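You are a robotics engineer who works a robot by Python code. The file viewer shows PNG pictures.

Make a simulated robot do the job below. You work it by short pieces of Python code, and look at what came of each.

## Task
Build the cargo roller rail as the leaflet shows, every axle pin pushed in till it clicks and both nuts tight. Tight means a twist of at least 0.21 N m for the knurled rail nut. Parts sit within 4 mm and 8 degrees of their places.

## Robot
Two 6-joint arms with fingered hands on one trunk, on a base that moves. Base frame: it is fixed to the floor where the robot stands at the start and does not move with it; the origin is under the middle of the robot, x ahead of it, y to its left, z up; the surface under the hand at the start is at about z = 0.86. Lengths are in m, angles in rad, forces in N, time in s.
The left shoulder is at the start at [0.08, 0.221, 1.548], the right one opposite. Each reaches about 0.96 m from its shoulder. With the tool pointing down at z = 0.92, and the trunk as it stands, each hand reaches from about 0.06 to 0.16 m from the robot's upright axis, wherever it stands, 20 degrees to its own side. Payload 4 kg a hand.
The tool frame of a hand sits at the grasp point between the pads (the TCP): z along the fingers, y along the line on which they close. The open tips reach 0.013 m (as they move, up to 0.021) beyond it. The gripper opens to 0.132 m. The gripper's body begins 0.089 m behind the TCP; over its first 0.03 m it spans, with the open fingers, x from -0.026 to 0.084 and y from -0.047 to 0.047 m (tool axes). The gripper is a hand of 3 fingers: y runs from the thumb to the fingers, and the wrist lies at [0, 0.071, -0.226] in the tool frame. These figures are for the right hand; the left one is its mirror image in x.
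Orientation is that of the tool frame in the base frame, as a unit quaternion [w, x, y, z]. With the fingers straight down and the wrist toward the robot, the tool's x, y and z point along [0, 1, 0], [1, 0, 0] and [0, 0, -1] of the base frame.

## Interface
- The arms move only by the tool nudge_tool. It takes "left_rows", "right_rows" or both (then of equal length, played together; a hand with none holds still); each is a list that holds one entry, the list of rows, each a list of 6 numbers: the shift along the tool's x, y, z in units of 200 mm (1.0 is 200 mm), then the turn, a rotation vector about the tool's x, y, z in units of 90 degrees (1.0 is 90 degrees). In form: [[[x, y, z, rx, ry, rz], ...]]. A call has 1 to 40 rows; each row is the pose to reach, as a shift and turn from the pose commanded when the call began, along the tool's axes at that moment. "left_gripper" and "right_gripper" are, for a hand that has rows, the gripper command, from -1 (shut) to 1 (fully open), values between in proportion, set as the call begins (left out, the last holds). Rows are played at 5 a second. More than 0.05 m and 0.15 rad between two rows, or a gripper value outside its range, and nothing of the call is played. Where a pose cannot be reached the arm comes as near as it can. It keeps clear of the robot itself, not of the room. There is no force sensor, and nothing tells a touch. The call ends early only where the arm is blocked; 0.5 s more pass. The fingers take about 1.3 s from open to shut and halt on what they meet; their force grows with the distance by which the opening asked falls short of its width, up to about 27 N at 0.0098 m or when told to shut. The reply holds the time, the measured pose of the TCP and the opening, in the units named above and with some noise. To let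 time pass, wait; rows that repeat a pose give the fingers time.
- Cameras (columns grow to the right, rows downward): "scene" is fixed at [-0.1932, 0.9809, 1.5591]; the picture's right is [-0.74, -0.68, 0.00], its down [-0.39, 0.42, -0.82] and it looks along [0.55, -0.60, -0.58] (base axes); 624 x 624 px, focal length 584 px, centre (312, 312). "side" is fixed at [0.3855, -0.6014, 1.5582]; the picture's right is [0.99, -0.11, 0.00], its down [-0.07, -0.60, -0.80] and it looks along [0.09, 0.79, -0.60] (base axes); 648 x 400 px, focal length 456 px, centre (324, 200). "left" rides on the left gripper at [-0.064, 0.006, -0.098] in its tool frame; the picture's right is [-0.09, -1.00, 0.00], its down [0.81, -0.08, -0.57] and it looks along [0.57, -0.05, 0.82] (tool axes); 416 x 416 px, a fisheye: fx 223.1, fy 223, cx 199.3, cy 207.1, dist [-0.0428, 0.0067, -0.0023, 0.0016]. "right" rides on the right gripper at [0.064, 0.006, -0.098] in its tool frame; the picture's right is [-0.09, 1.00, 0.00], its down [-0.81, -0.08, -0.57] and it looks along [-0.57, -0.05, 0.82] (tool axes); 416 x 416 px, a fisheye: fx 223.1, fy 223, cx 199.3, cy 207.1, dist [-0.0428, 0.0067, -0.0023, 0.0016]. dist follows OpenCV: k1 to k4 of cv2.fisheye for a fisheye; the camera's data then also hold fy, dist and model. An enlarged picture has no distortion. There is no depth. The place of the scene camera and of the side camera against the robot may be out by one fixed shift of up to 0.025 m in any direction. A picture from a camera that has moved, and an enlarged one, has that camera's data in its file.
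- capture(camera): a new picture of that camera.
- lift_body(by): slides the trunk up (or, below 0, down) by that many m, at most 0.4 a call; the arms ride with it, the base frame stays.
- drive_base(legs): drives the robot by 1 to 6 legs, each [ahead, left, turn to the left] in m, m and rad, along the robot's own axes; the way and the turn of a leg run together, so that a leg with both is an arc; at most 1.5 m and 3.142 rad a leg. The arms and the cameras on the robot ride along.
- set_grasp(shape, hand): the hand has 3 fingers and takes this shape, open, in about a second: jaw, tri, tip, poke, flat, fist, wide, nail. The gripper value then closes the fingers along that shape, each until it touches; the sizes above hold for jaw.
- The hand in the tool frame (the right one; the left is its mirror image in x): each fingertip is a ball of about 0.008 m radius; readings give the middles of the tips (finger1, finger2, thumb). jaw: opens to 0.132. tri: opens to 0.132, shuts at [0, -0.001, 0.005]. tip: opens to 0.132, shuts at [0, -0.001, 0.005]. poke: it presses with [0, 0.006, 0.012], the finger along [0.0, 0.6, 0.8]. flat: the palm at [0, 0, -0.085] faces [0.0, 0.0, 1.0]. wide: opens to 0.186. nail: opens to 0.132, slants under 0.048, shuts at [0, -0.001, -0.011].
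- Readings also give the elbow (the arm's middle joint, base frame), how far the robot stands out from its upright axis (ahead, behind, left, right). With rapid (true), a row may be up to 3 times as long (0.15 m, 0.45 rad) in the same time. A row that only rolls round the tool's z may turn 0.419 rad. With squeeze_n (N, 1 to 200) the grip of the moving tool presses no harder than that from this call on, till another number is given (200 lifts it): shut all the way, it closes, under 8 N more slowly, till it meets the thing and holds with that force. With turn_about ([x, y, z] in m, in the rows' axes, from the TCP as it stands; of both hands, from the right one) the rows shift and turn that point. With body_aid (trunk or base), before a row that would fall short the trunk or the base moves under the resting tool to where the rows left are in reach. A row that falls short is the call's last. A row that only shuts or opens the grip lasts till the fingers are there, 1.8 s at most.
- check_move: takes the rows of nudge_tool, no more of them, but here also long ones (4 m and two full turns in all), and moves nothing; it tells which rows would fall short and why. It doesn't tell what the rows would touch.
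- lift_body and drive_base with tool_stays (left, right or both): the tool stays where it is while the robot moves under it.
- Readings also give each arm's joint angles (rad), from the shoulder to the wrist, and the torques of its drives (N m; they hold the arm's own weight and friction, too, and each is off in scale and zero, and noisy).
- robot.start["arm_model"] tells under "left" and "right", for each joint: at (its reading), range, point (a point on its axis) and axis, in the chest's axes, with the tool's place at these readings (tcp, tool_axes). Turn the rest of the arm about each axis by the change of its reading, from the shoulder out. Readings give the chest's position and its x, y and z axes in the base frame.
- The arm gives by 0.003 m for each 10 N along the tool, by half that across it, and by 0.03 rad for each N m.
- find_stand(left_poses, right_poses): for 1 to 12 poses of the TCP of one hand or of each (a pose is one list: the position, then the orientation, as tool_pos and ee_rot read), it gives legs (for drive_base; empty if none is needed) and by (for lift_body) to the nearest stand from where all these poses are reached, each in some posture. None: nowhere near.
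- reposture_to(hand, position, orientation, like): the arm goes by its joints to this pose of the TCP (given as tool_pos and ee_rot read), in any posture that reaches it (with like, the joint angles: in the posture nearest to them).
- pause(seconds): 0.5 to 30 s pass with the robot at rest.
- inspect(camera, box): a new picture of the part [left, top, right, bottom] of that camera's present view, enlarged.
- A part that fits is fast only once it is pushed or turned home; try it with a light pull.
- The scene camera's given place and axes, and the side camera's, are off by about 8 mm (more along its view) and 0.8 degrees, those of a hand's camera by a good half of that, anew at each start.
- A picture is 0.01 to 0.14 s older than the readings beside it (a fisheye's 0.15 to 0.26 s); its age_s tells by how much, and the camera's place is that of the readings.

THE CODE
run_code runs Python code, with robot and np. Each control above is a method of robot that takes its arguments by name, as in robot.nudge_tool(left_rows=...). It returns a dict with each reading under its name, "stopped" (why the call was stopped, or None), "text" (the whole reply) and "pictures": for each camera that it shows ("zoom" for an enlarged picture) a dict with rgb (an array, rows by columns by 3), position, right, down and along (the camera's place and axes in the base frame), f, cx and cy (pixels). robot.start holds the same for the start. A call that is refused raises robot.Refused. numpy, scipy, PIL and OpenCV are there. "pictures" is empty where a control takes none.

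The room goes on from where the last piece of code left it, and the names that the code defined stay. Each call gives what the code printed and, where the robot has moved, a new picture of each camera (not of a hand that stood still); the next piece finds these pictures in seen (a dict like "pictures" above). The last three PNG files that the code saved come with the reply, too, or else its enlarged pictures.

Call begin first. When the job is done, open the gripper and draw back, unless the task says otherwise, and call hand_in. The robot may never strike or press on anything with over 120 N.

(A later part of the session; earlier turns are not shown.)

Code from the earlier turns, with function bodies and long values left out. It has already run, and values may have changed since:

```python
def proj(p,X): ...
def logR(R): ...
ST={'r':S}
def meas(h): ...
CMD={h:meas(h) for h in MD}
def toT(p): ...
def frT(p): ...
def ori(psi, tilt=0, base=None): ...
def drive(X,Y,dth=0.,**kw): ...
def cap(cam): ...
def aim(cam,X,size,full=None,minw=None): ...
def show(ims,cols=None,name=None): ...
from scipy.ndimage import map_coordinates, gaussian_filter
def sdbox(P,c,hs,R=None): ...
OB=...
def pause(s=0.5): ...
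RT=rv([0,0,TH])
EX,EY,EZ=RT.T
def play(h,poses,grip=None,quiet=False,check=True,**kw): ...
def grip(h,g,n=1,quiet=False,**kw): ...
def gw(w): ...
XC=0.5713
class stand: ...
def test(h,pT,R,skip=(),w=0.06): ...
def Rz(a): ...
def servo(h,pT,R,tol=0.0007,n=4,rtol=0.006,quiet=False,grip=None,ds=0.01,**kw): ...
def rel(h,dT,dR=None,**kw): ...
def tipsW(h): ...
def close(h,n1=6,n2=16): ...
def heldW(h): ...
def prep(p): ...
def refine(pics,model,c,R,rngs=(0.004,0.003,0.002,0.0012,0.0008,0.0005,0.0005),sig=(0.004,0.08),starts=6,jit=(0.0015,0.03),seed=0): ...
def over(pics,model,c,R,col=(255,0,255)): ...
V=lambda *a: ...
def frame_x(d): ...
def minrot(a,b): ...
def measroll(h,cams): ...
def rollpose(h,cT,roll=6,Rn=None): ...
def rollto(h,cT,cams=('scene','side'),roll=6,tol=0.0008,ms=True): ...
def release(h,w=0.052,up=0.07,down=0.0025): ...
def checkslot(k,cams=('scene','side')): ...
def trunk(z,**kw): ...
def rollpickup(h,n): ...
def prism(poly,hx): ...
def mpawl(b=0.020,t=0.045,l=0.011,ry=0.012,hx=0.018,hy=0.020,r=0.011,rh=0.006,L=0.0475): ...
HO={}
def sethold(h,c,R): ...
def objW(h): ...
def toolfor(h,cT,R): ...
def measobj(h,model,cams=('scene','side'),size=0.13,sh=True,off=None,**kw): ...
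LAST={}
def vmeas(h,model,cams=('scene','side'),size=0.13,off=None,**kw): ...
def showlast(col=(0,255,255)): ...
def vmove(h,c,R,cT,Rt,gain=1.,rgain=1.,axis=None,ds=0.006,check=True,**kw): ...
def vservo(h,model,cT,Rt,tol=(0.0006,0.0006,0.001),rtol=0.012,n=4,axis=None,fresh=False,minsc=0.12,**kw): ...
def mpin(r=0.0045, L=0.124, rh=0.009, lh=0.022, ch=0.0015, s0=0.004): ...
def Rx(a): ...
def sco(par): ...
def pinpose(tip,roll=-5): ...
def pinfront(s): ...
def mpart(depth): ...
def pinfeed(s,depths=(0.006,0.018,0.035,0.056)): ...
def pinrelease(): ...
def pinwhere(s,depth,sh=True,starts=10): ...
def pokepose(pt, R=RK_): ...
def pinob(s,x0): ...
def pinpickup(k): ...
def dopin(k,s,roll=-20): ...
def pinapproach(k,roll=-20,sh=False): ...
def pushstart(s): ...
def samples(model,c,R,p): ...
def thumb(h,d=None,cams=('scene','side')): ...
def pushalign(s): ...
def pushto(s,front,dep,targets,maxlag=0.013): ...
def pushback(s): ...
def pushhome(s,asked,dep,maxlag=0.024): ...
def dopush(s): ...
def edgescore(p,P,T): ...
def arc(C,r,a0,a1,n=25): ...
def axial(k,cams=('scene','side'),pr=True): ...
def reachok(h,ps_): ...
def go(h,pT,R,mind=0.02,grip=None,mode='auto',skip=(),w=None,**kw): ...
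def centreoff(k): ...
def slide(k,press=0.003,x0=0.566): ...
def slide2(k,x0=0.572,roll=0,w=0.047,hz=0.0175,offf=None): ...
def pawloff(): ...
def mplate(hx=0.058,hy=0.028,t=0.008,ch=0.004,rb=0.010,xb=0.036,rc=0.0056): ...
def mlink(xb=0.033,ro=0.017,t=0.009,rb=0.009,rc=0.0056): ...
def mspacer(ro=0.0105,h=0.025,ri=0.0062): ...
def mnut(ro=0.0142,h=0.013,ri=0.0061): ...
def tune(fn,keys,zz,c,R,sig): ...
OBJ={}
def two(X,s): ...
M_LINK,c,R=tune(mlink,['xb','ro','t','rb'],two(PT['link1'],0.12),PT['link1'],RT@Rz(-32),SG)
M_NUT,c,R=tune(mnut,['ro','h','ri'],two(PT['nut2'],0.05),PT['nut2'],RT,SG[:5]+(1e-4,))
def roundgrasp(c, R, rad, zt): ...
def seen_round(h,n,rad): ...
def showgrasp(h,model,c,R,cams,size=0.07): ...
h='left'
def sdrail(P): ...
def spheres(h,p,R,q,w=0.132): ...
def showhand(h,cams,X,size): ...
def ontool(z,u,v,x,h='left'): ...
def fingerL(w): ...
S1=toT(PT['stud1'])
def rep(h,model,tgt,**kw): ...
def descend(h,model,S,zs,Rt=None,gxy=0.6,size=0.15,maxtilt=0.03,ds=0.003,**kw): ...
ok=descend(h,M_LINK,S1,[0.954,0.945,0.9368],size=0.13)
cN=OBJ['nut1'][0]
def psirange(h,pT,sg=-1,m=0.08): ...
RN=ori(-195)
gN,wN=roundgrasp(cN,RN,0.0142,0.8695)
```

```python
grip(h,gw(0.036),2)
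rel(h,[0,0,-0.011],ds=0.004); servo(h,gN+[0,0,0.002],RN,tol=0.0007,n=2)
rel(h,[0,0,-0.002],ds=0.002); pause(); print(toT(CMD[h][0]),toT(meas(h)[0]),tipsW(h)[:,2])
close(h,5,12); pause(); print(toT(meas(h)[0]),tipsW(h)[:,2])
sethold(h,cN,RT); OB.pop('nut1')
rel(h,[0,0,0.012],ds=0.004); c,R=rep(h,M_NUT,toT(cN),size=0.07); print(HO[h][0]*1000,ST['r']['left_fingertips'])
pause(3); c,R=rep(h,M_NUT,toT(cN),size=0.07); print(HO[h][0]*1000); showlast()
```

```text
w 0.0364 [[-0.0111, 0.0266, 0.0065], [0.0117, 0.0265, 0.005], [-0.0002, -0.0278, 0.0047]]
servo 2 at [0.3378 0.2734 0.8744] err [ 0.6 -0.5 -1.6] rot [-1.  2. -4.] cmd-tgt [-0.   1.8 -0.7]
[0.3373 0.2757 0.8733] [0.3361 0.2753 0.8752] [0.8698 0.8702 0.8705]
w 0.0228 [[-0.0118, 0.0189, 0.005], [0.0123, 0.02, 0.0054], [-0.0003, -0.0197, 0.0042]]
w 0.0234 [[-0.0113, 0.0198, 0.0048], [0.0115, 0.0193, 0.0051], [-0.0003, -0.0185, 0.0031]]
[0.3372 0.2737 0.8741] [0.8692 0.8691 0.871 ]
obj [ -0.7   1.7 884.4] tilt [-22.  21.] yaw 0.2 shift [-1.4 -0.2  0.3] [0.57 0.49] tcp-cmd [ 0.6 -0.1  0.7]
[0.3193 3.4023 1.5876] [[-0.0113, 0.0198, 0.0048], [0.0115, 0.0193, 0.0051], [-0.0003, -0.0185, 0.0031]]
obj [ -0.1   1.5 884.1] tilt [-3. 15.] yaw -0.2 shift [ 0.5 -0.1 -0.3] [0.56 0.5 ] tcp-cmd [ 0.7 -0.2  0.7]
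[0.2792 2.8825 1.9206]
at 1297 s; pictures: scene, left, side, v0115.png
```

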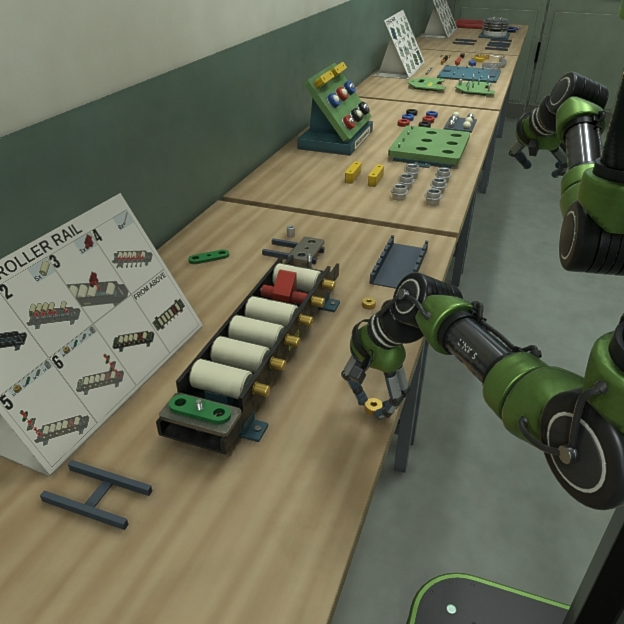

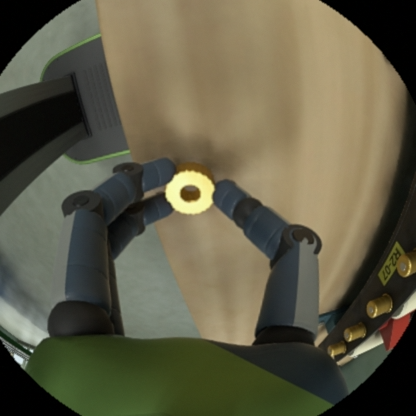

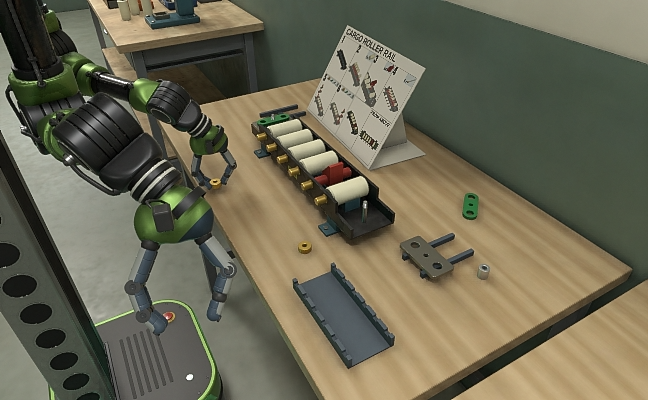

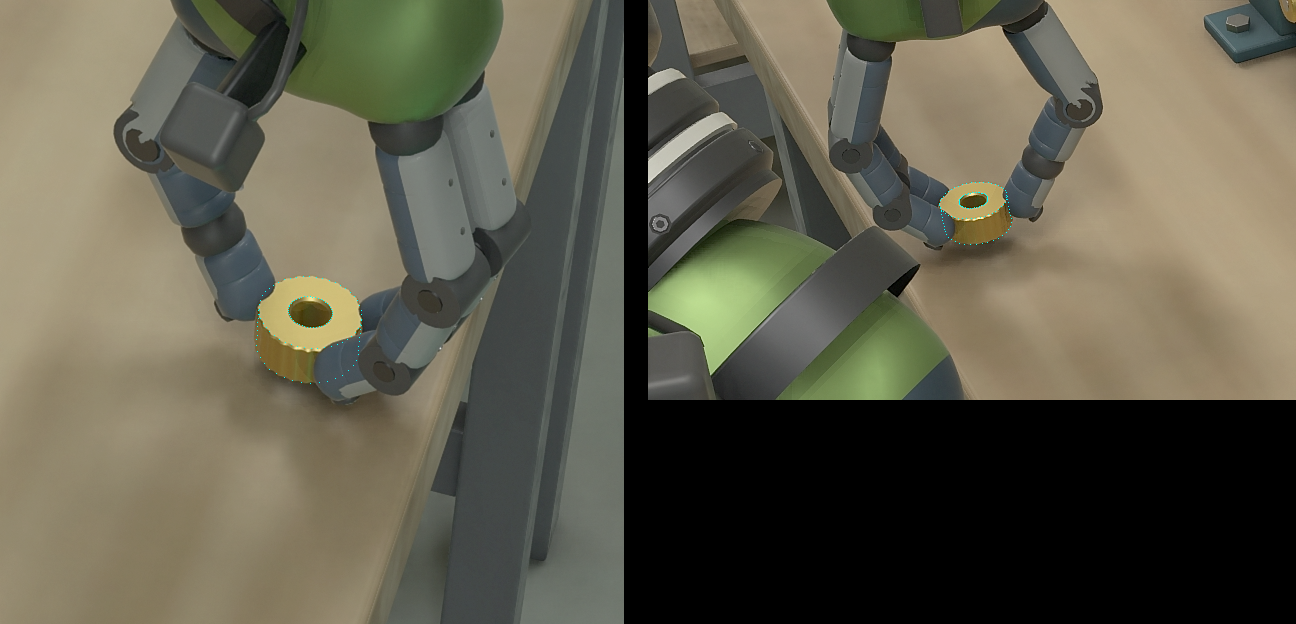

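```python
ims=[]
for i in range(3):
    pause(1.5); c,R=rep(h,M_NUT,toT(cN),size=0.07,cams=('scene','side')); print(HO[h][0]*1000,ST['r']['left_fingertips']); ims.append(aim('left',c,0.05))
show(ims)
```

```text
obj [ -0.1   1.5 884.1] tilt [-2. 15.] yaw -0.2 shift [ 0. -0. -0.] [0.57 0.47] tcp-cmd [ 0.7 -0.2  0.7]
[0.2946 2.8642 1.9447] [[-0.0113, 0.0198, 0.0048], [0.0115, 0.0193, 0.0051], [-0.0002, -0.0192, 0.0043]]
obj [ -0.1   1.5 884.1] tilt [-4. 15.] yaw -0.2 shift [-0. -0. -0.] [0.57 0.48] tcp-cmd [ 0.7 -0.2  0.7]
[0.3042 2.8714 1.9489] [[-0.0113, 0.0198, 0.0048], [0.0115, 0.0193, 0.0051], [-0.0002, -0.0192, 0.0043]]
obj [ -0.1   1.5 884.1] tilt [-3. 14.] yaw -0.2 shift [0. 0. 0.] [0.56 0.48] tcp-cmd [ 0.7 -0.2  0.7]
[0.2872 2.8651 1.9442] [[-0.0113, 0.0198, 0.0048], [0.0115, 0.0193, 0.0051], [-0.0002, -0.0192, 0.0043]]
at 1303 s; pictures: scene, side, v0116.png
```

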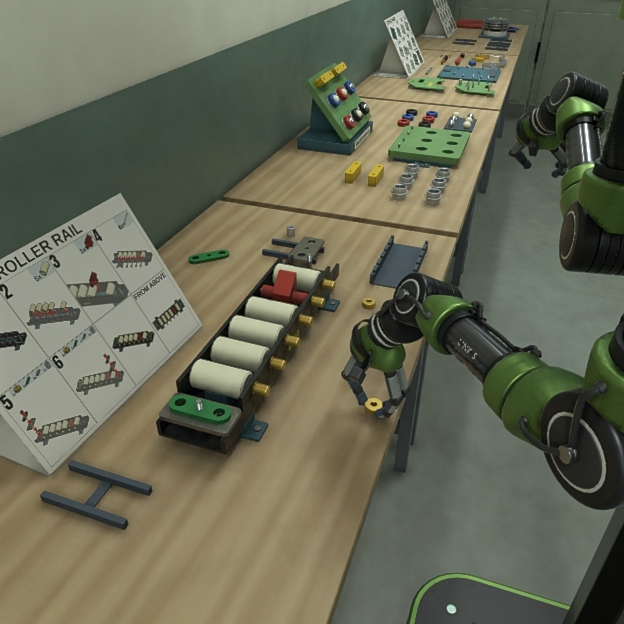

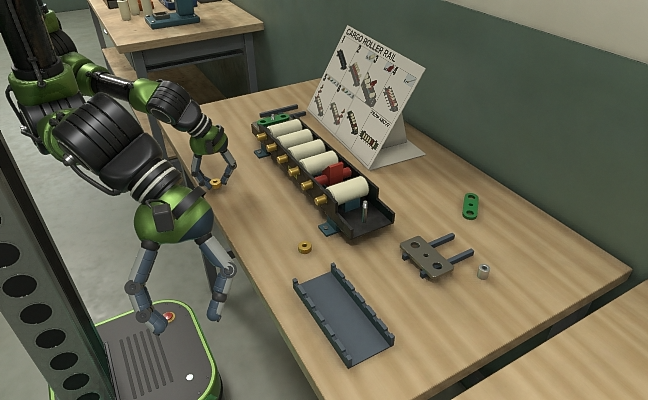

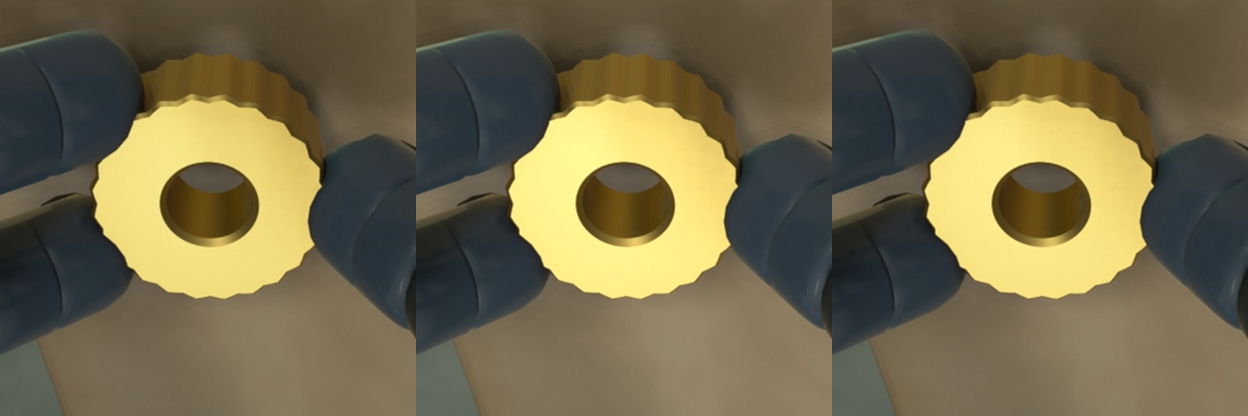

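```python
rel(h,[0.005,0,0.04],ds=0.01); go(h,[0.40,0.33,1.02],ori(-185))
Rn=objW(h)[1]; Rt=minrot(Rn[:,2],EZ)@Rn; Rt=Rz(35)@Rt
pT,Rh=toolfor(h,[S1[0],S1[1],1.0],Rt); go(h,pT,Rh)
pT,Rh=toolfor(h,[S1[0],S1[1],0.975],Rt); go(h,pT,Rh,mind=0.008)
c,R=rep(h,M_NUT,S1,size=0.07)
ok=vservo(h,M_NUT,[S1[0],S1[1],0.9495+0.01325+0.002],RT,tol=(0.0005,0.0005,0.0012),rtol=0.015,size=0.07,n=4,axis=2)
print(ok,HO[h][0]*1000); showlast()
```

```text
left at [0.3987 0.3309 1.0204] err mm [-1.3  0.9  0.4] rot [-0.002 -0.004 -0.   ] w 0.0215
left at [0.5731 0.4335 1.0024] err mm [-0.6  2.7  0.5] rot [-0.003  0.001 -0.   ] w 0.0215
left at [0.5723 0.433  0.9764] err mm [-1.4  2.2 -0.5] rot [-0.001 -0.001 -0.   ] w 0.0215
obj [ -2.4   3.  973.9] tilt [-3.  6.] yaw 44.6 shift [-0.9  0.6 -0.7] [0.47 0.23] tcp-cmd [-1.4  2.4 -0.4]
  1 err [ 1.1 -1.6  0.6] rot [ 2. -6.  0.] shift [-0.8 -0.   0.5] [0.49 0.2 ]
  2 err [ 0.6 -0.   0.7] rot [-1.  3.  0.] shift [ 0.4  1.  -0.1] [0.49 0.2 ]
  3 err [-0.2 -1.  -0.8] rot [-2.  2.  0.] shift [ 1.3 -0.7 -0. ] [0.48 0.15]
  4 err [-0.3  0.6  0.8] rot [ 4. -8.  0.] shift [-0.6  0.9 -1.2] [0.49 0.19]
False [-1.6252  2.5122  3.569 ]
at 1314 s; pictures: scene, left, side, v0117.png
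```

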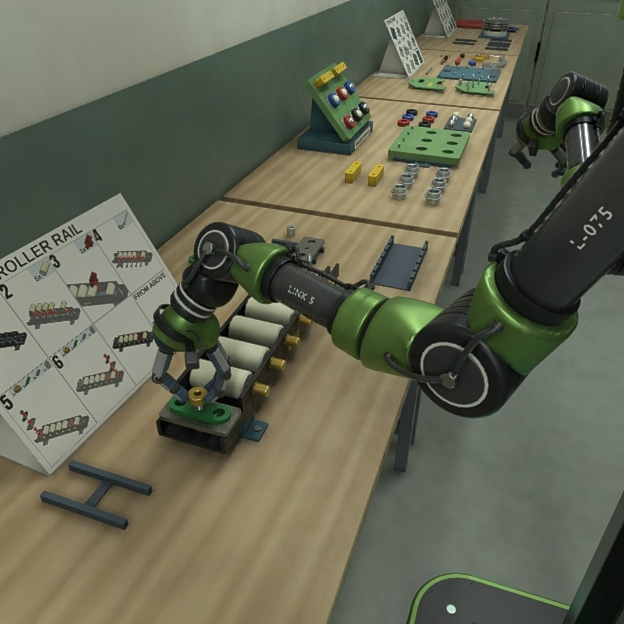

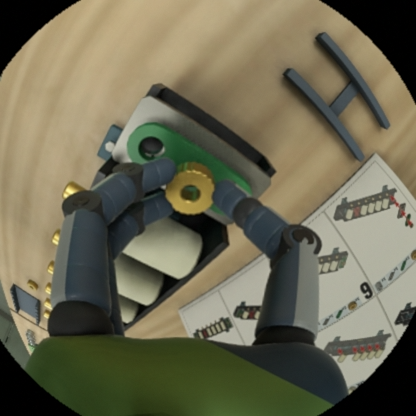

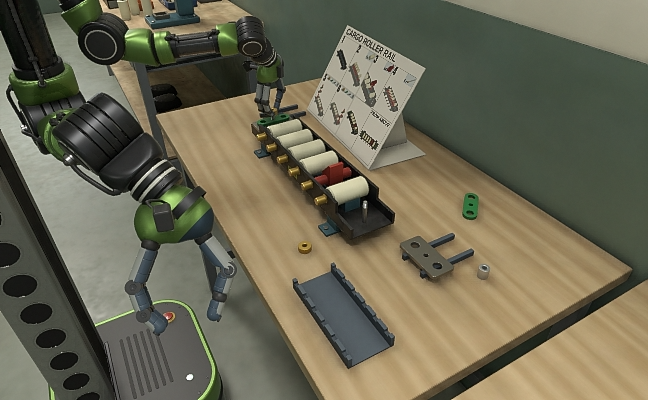

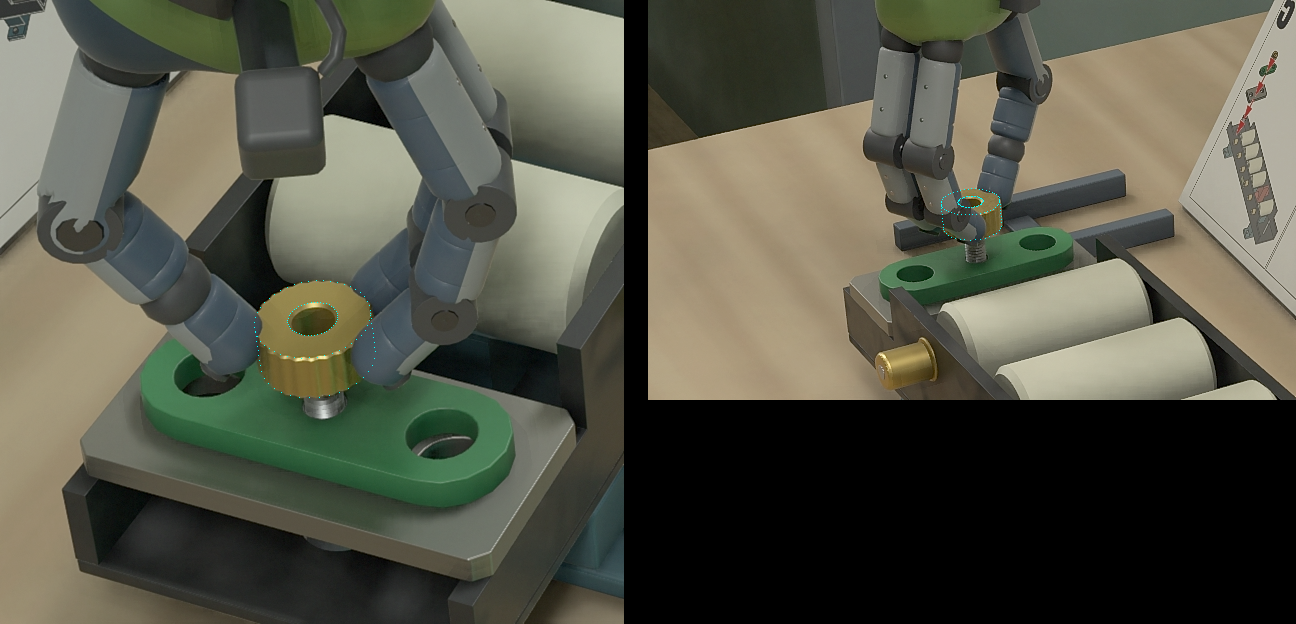

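```python
def inhand(h,rad=(0.0142,0.0061),size=0.05):
    c,R=objW(h); z=aim(h,c,size); c2,R2,sc=refine([z],M_NUT[:2],c,R,sig=(0.003,0.003,0.003,0.04,0.04,0.04),starts=3); p,Rh=meas(h); return (Rh.T@(c2-p)*1000).round(1),(Rh.T@R2[:,2]*1000).round(0)[:2],sc
z0=LAST['c'][2]; zc0=CMD[h][0][2]; print(inhand(h))
rel(h,[0,-0.0003,-0.002],ds=0.002)
for i in range(6):
    rel(h,[0,0,-0.0015],ds=0.002); c,R=rep(h,M_NUT,S1,size=0.07); lag=(c[2]-z0)-(CMD[h][0][2]-zc0); print('   lag %.1f'%(lag*1000),inhand(h),ST['r']['left_joint torques'])
    if lag>0.0012: break
showlast()
```

```text
(array([-2.3,  3.3,  3.6]), array([-16.,  13.]), array([0.63]))
obj [  0.2  -0.1 962. ] tilt [-12.   9.] yaw 44.6 shift [ 1.3 -0.8 -0.1] [0.52 0.19] tcp-cmd [-1.6 -0.1  1.7]
   lag -0.1 (array([-0.5,  2.9,  2.8]), array([-33.,   9.]), array([0.66])) [0.65, 15.68, 1.63, 8.81, -0.8, 0.15, -0.11]
obj [  0.2  -0.6 960.8] tilt [-10.  14.] yaw 44.6 shift [-0.5 -0.   1.3] [0.53 0.17] tcp-cmd [-1.1 -0.5  0.7]
   lag 0.2 (array([-0.5,  1.3,  1.5]), array([-35.,   6.]), array([0.65])) [0.87, 15.3, 1.63, 8.84, -0.8, 0.14, -0.09]
obj [ -0.4  -0.2 959.4] tilt [-8. 17.] yaw 44.6 shift [-0.7  0.1 -0.3] [0.51 0.19] tcp-cmd [-1.  -0.2  1.1]
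   lag 0.3 (array([-1.9,  3.5,  3.1]), array([-33.,   2.]), array([0.65])) [0.8, 15.52, 1.66, 8.71, -0.8, 0.08, -0.13]
obj [  0.4  -0.7 958.2] tilt [-3.  7.] yaw 44.6 shift [0.3 0.7 0.3] [0.51 0.2 ] tcp-cmd [-0.4 -1.5  1.2]
   lag 0.7 (array([-1.6,  1.3,  2.4]), array([-21.,   3.]), array([0.67])) [0.53, 16.3, 1.7, 8.66, -0.63, 0.33, 0.0]
obj [ -0.1  -0.  956.3] tilt [-3. 20.] yaw 44.6 shift [-0.5 -1.6  0.5] [0.52 0.22] tcp-cmd [-0.4  0.8  0.3]
   lag 0.3 (array([-1.4,  3.2,  1.7]), array([-38.,  -2.]), array([0.63])) [0.59, 15.24, 1.68, 8.84, -0.82, 0.1, -0.12]
obj [  0.1  -0.1 955.1] tilt [-5.  7.] yaw 44.6 shift [ 0.6  1.3 -1.1] [0.53 0.21] tcp-cmd [-0.8 -0.5  1.7]
   lag 0.5 (array([-1. ,  2.7,  3.2]), array([-23.,   5.]), array([0.68])) [0.3, 14.19, 1.65, 8.23, -0.6, 0.04, -0.09]
at 1321 s; pictures: scene, left, side, v0118.png
```

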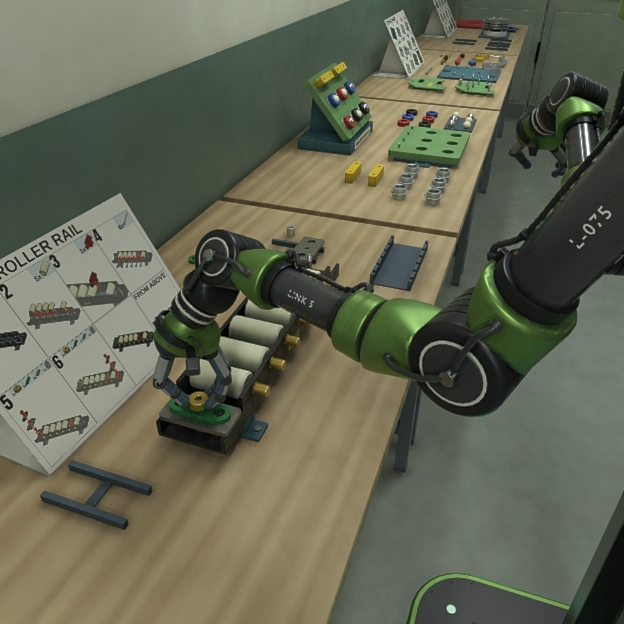

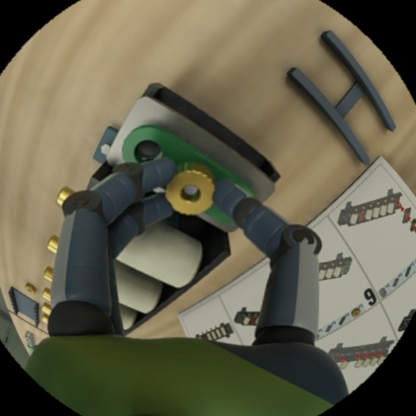

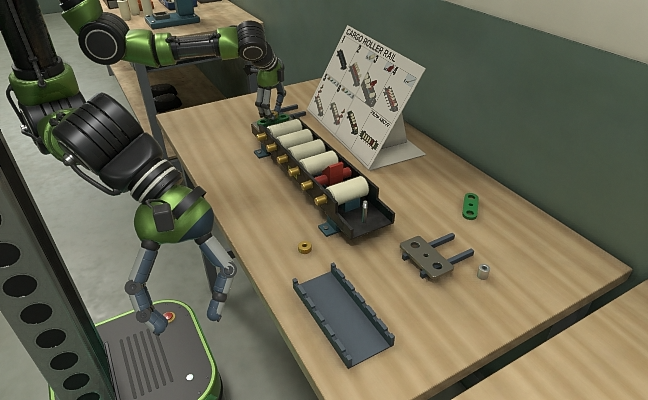

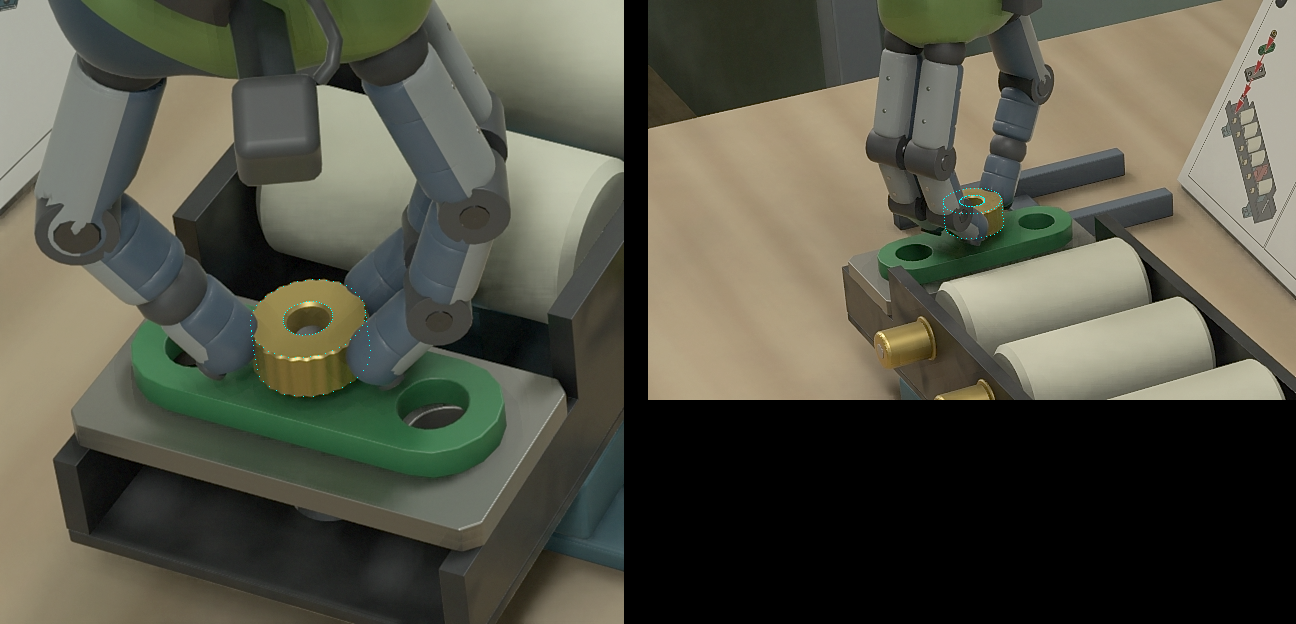

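```python
for i in range(4):
    rel(h,[0,0,-0.001],ds=0.002); c,R=rep(h,M_NUT,S1,size=0.07); lag=(c[2]-z0)-(CMD[h][0][2]-zc0); print('   lag %.1f'%(lag*1000),ST['r']['left_joint torques'])
    if lag>0.0014: break
showlast()
```

```text
obj [  0.1  -0.1 955. ] tilt [-8.  5.] yaw 44.6 shift [-0.2 -0.   0.3] [0.53 0.21] tcp-cmd [-0.5 -0.5  2.3]
   lag 1.5 [0.9, 14.72, 1.62, 7.55, -0.64, 0.28, -0.01]
at 1322 s; pictures: scene, side, v0119.png
```

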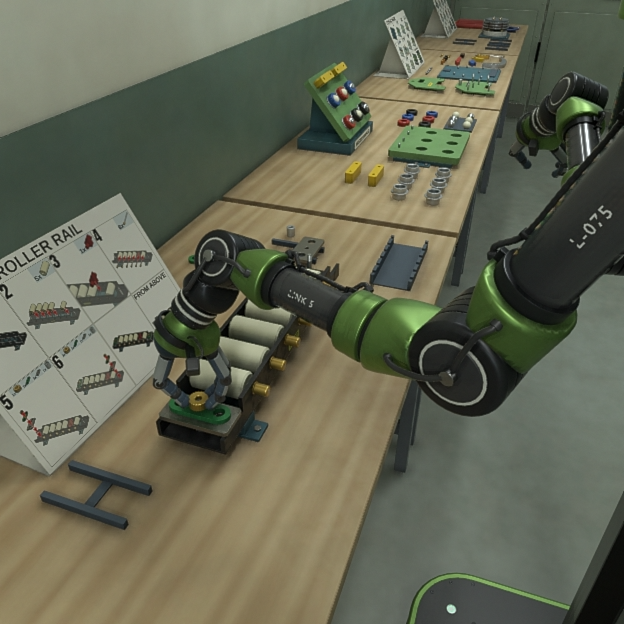

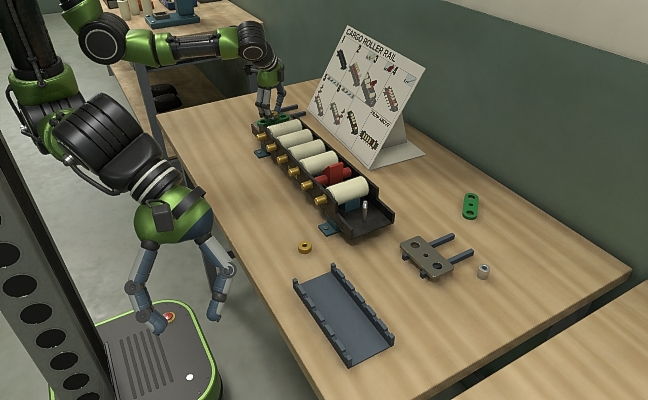

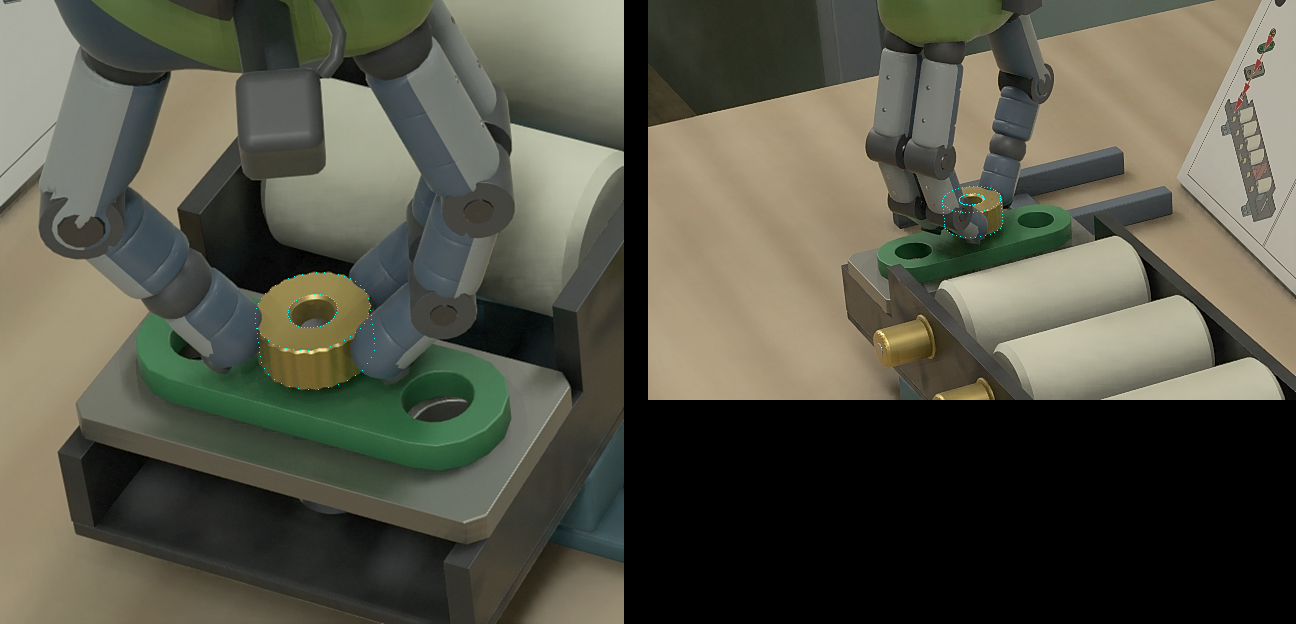

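```python
def inhand(h,c=None,size=0.05,vis=False):
    c=objW(h)[0] if c is None else c; z=aim(h,c,size); c2,R2,sc=refine([z],M_NUT[:2],c,RT,sig=(0.003,0.003,0.003,0.01,0.01,0.01),starts=4); p,Rh=z['tcp']; LAST['hz']=(z,c2,R2)
    return Rh.T@(c2-p),sc[0]
for i in range(4):
    a,s=inhand(h); z=LAST['hz'][0]; p,Rh=z['tcp']; print((a*1000).round(2),s,Rh.T@(z['position']-p))
```

```text
[-1.25  2.91  2.56] 0.64 [-0.0683  0.0042 -0.1048]
[-1.26  2.91  2.55] 0.64 [-0.0683  0.0042 -0.1048]
[-1.25  2.91  2.56] 0.64 [-0.0683  0.0042 -0.1048]
[-1.26  2.91  2.54] 0.63 [-0.0683  0.0042 -0.1048]
at 1322 s; pictures: 3494_zoom.png, 3496_zoom.png, 3498_zoom.png
```

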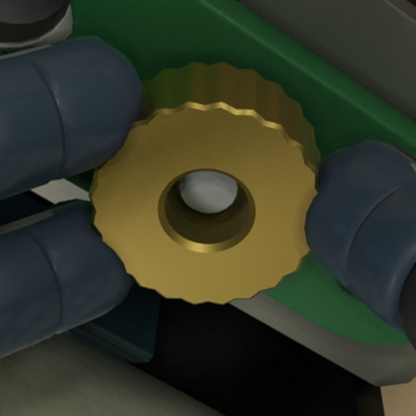

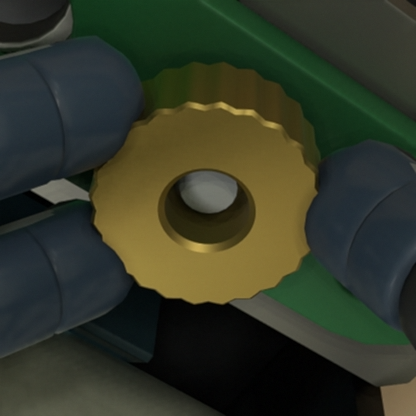

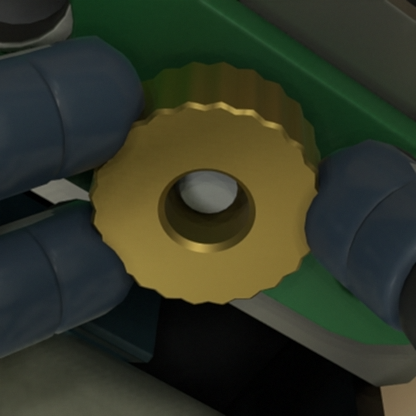

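```python
def orth(M): U,_,Vt=np.linalg.svd(M); return U@Vt
RC={'left':orth(np.array([[-0.09,-1,0],[0.81,-0.08,-0.57],[0.57,-0.05,0.82]]).T),'right':orth(np.array([[-0.09,1,0],[-0.81,-0.08,-0.57],[-0.57,-0.05,0.82]]).T)}
PC={'left':V(-0.068,0.005,-0.104),'right':V(0.068,0.005,-0.104)}
def nutrel(h,c,size=0.055,vis=None):
    full=cap(h); z=aim(h,c,size,full=full); c2,R2,sc=refine([z],M_NUT[:2],c,RT,sig=(0.004,0.004,0.004,0.012,0.012,0.01),starts=5,jit=(0.002,0.005))
    Rf=np.c_[full['right'],full['down'],full['along']]; Rtool=Rf@RC[h].T
    t=PC[h]+Rtool.T@(c2-full['position'])
    # knurl phase (world, T frame) from the top rim's outline
    th=np.linspace(0,2*np.pi,480,endpoint=False); rr=np.linspace(0.0134,0.0146,7); im=z['rgb'].astype(np.float32); y=im[...,0]-0.8*im[...,2]
    P=c2+rr[:,None,None]*(np.cos(th)[None,:,None]*R2@np.eye(3)[0][None,None] if False else (np.cos(th)[:,None]*EX+np.sin(th)[:,None]*EY)[None])
    uv=proj(z,P.reshape(-1,3))-0.5; s=map_coordinates(y,[uv[:,1],uv[:,0]],order=1).reshape(len(rr),-1).mean(0); s-=gaussian_filter(s,12,mode='wrap'); s=np.clip(s,-25,25)
    F=np.fft.rfft(s); k=np.abs(F[15:40]).argmax()+15; ph=np.degrees(-np.angle(F[24]))/24%15
    psi=np.degrees(np.arctan2(*(RT.T@Rtool[:,1])[[1,0]]))
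    LAST['hz']=(z,c2,R2)
    return dict(t=t,sc=float(sc[0]),k=int(k),ph=float(ph),pht=float((ph-psi)%15),psi=float(psi))
def pn(o): return 't %s sc %.2f k %d phase world %.1f tool %.1f psi %.1f'%((o['t']*1000).round(1),o['sc'],o['k'],o['ph'],o['pht'],o['psi'])
CN=frT([S1[0],S1[1],0.955]); o=nutrel(h,CN); print(pn(o)); TREF={h:o['t'].copy()}
def psi_of(R): return np.degrees(np.arctan2(*(RT.T@R[:,1])[[1,0]]))
AX=CMD[h][0]+CMD[h][1]@V(0,0.0022,0.0022)   # nut axis in the command frame
print('axis cmd',toT(AX),psi_of(CMD[h][1]),RT.T@CMD[h][1][:,2])
def turn(h,deg,dz=0.,step=8.,grip=None,dxy=(0,0),check=True,**kw):
    p0,R0=CMD[h]; A=p0+R0@V(0,0.0022,0.0022); n=max(1,int(np.ceil(abs(deg)/step))); ps=[]
    for i in range(1,n+1):
        D=Rz(deg*i/n); ps.append((A+D@(p0-A)+RT@V(dxy[0],dxy[1],dz)*i/n,D@R0))
    r=play(h,ps,grip,quiet=True,check=check,**kw)
    if r['stopped']: raise RuntimeError('stopped')
    return r
turn(h,-30,step=5); c,R=rep(h,M_NUT,S1,size=0.07); print(pn(nutrel(h,CN)),ST['r']['left_joint torques']); showlast()
```

```text
t [-1.2  4.1  3.5] sc 0.65 k 24 phase world 12.5 tool 12.3 psi -149.9
axis cmd [0.5728 0.4286 0.9532] -150.00030067440719 [-0.0114  0.0085 -0.9999]
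obj [  0.1  -0.1 954.9] tilt [-3.  6.] yaw 14.9 shift [0.1 0.1 1.4] [0.45 0.39] tcp-cmd [-1.1 -0.9  0.8]
t [-0.7  4.2  3.8] sc 0.80 k 24 phase world 13.7 tool 13.3 psi -179.6 [1.37, 14.35, 1.77, 8.37, -0.78, 0.43, -0.16]
at 1325 s; pictures: scene, left, side, v0120.png
```

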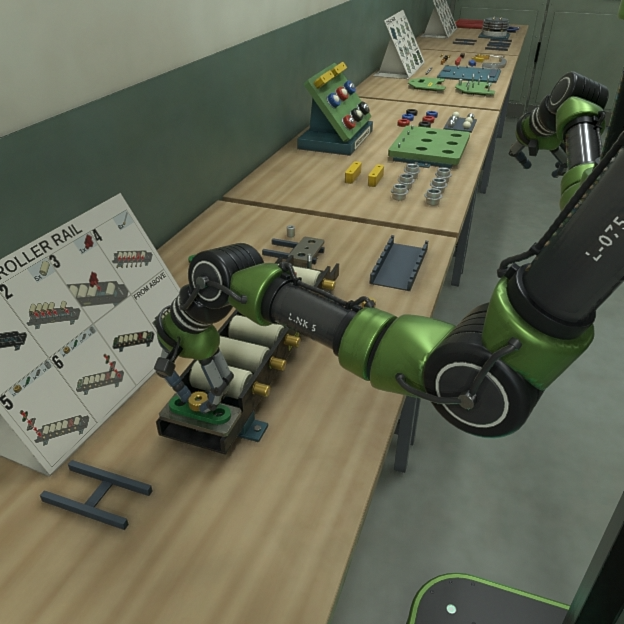

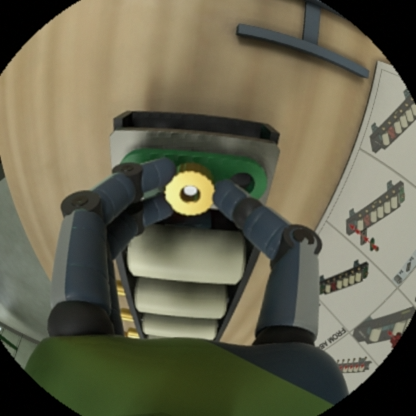

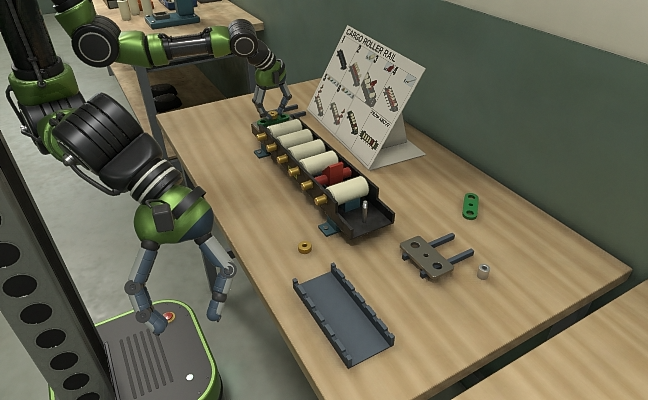

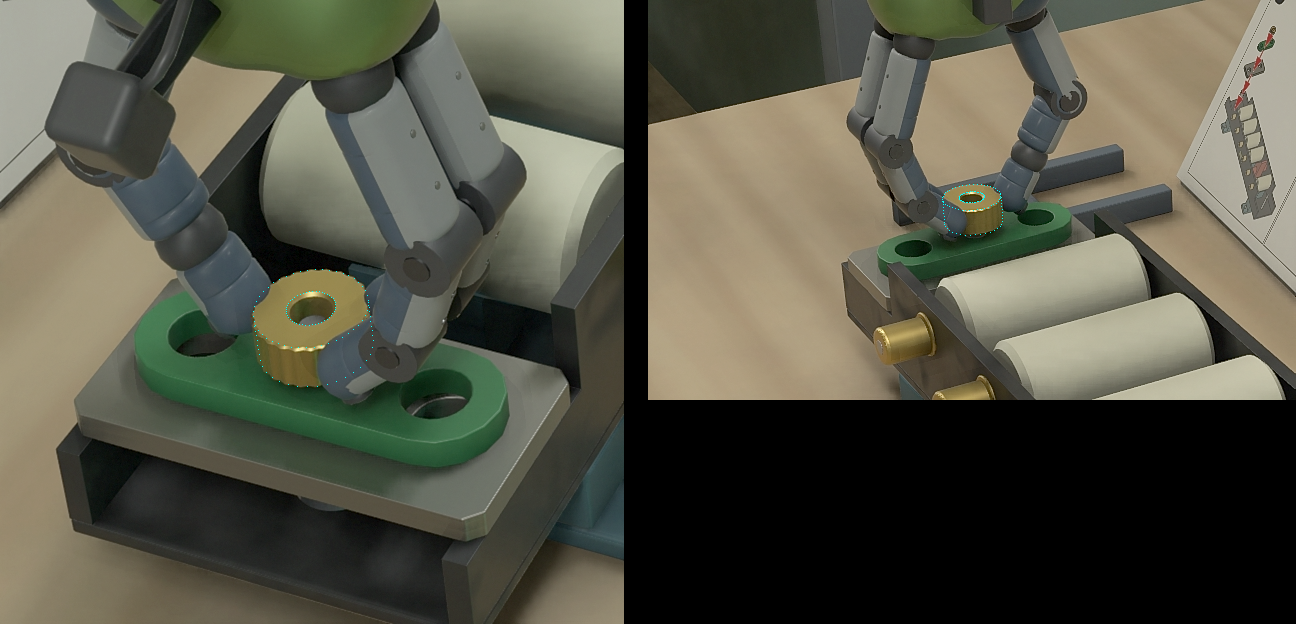

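```python
grip(h,gw(0.037),2,quiet=True); pause(); 
def off(h,CN):
    o=nutrel(h,CN); d=RT.T@(CMD[h][1]@(o['t']-TREF[h])); print(pn(o),'| nut-hand',(d*1000).round(1)); return d
tab=[]
for dg in (0,30,30,30,30):
    if dg: turn(h,dg); pause()
    tab.append((psi_of(CMD[h][1]),off(h,CN)))
c,R,sc=refine(two(CN,0.07),M_NUT,CN,RT); print(toT(c),sc); show(over(two(CN,0.07),M_NUT,c,R)+over([LAST['hz'][0]],M_NUT,*LAST['hz'][1:]))
```

```text
t [-0.3  4.6  3.2] sc 0.87 k 24 phase world 13.6 tool 13.4 psi -179.7 | nut-hand [-0.5 -0.9  0.2]
t [-1.2  4.3  3.8] sc 0.74 k 24 phase world 13.7 tool 13.5 psi -149.9 | nut-hand [-0.2 -0.2 -0.3]
t [-1.7  4.   2.2] sc 0.68 k 24 phase world 13.8 tool 13.6 psi -119.8 | nut-hand [-0.3  0.3  1.3]
t [-0.2  4.1  3.6] sc 0.69 k 24 phase world 13.7 tool 13.4 psi -89.8 | nut-hand [ 1.  -0.  -0.1]
t [-0.8  4.5  3.8] sc 0.59 k 24 phase world 13.6 tool 13.5 psi -59.9 | nut-hand [ 0.5 -0.1 -0.4]
[0.5711 0.4283 0.9553] [0.09 0.44]
at 1334 s; pictures: scene, left, side, v0121.png
```

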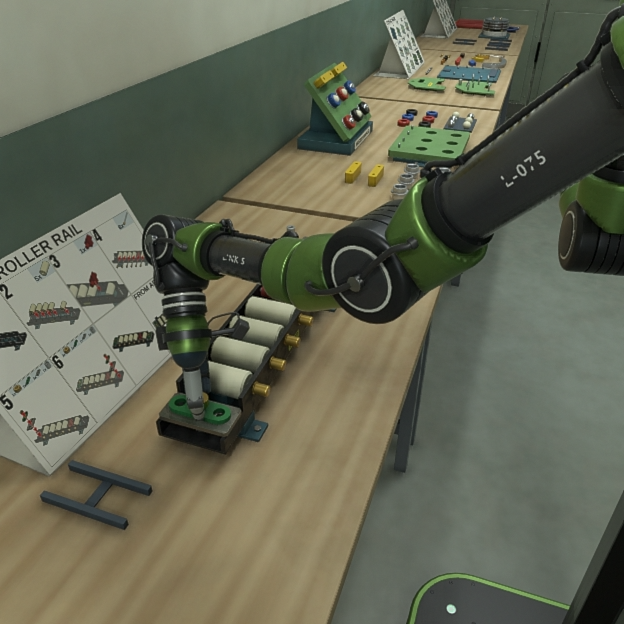

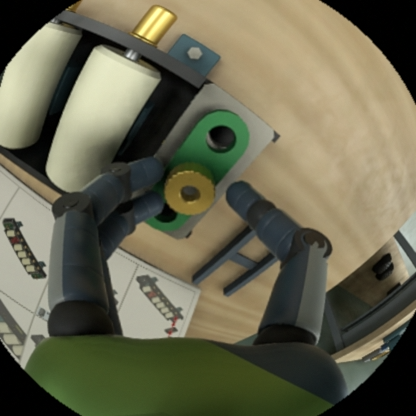

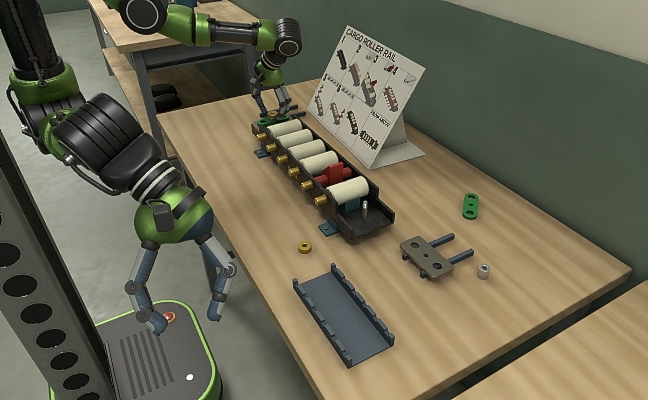

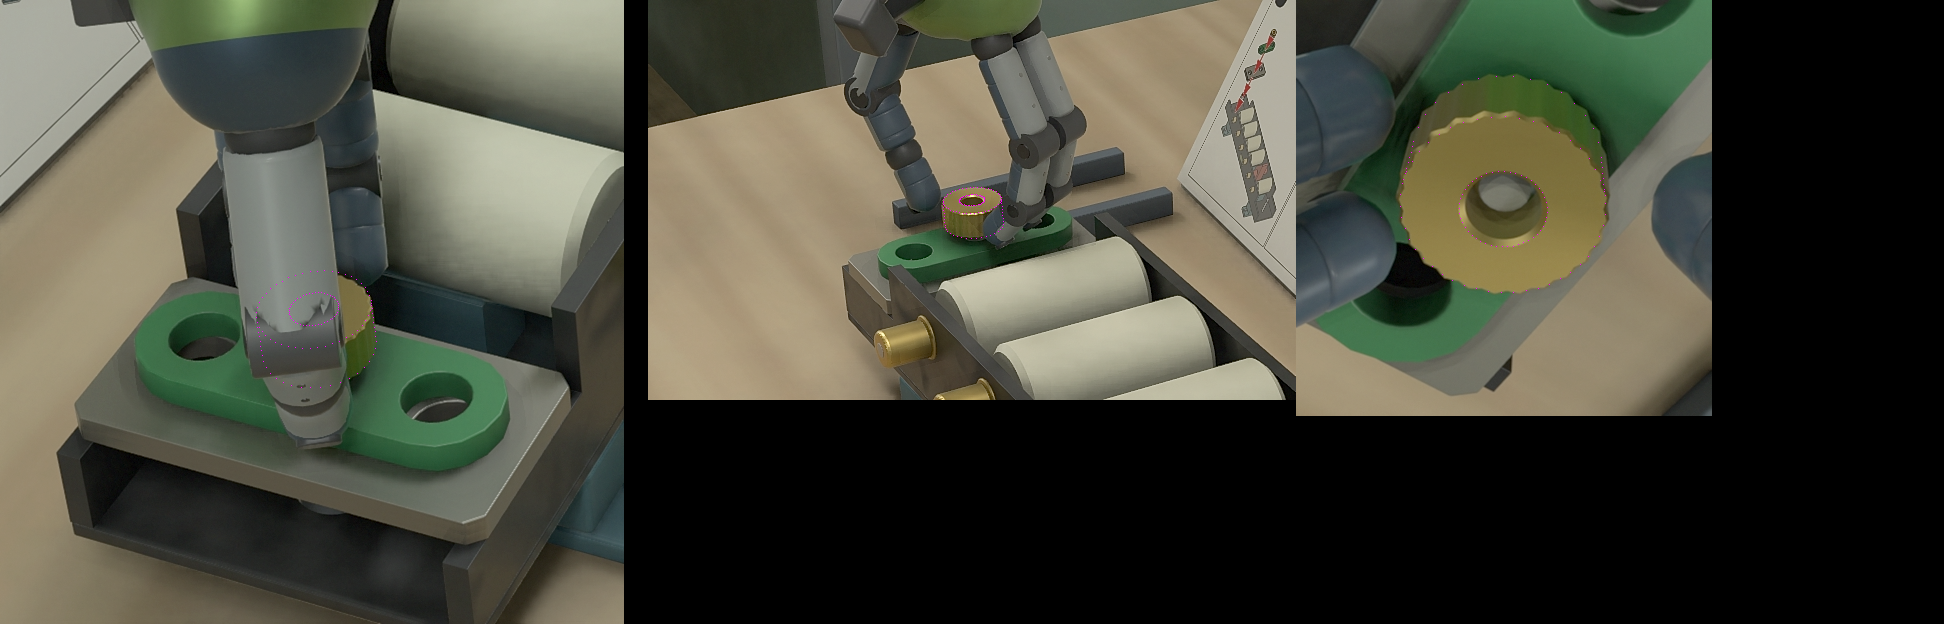

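```python
def nutz(h,S,z,cams=('scene','side')):
    c0=frT([S[0],S[1],z]); zz=[aim(cam,c0,0.07) for cam in cams]; c,R,sc=refine(zz,M_NUT,c0,RT,sig=(0.0006,0.0006,0.003,0.02,0.02,0.01),starts=4); LAST.update(zz=zz,model=M_NUT,c=c,R=R,sc=sc); return c,R,sc
def linkyaw(S,cams=('scene','side'),model=None,z=0.936):
    c0=frT([S[0],S[1],z]); zz=[aim(cam,c0,0.14) for cam in cams]; c,R,sc=refine(zz,model or M_LINK,c0,RT,sig=(0.001,0.001,0.001,0.01,0.01,0.15),starts=8,jit=(0.0005,0.08)); LAST['lk']=(zz,c,R)
    return round(float(np.degrees(np.arctan2(*(RT.T@R[:,0])[[1,0]]))),1),sc
NZ=[0.955]
def stroke(h,S,deg=120,sq=12,press=0.001,dz=0.0005,back=True,w=0.037,step=8,cams=('scene','side')):
    CN=frT([S[0],S[1],NZ[0]])
    grip(h,-1,quiet=True,squeeze_n=8); grip(h,-1,2,quiet=True,squeeze_n=sq)
    if press: rel(h,[0,0,-press],check=False)
    pause(); a=nutrel(h,CN); t0=ST['r'][h+'_joint torques']
    turn(h,-deg,-dz,step=step); pause(); b=nutrel(h,CN); t1=ST['r'][h+'_joint torques']
    c,R,sc=nutz(h,S,NZ[0]-0.0004,cams); NZ[0]=c[2]
    print('nut z %.1f'%(c[2]*1000),sc,'tilt',(RT.T@R[:,2]*1000).round(0)[:2],'slip(mod15) %.1f'%((b['pht']-a['pht']+3)%15-3),'t',(a['t']*1000).round(1),(b['t']*1000).round(1),'tq6',t0[-1],t1[-1],'tips z',tipsW(h)[:,2].round(4))
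    if back:
        grip(h,gw(w),2,quiet=True); turn(h,deg,press+dz,step=8.4)
rel(h,[0.0003,0,-0.0025],check=False)
stroke(h,S1); showlast()
```

```text
nut z 954.5 [0.5  0.45] tilt [-1.  2.] slip(mod15) 1.5 t [-0.5  3.7  0.5] [-0.6  3.5  0.3] tq6 -0.13 -0.07 tips z [0.9472 0.9472 0.9488]
at 1347 s; pictures: scene, left, side, v0122.png
```

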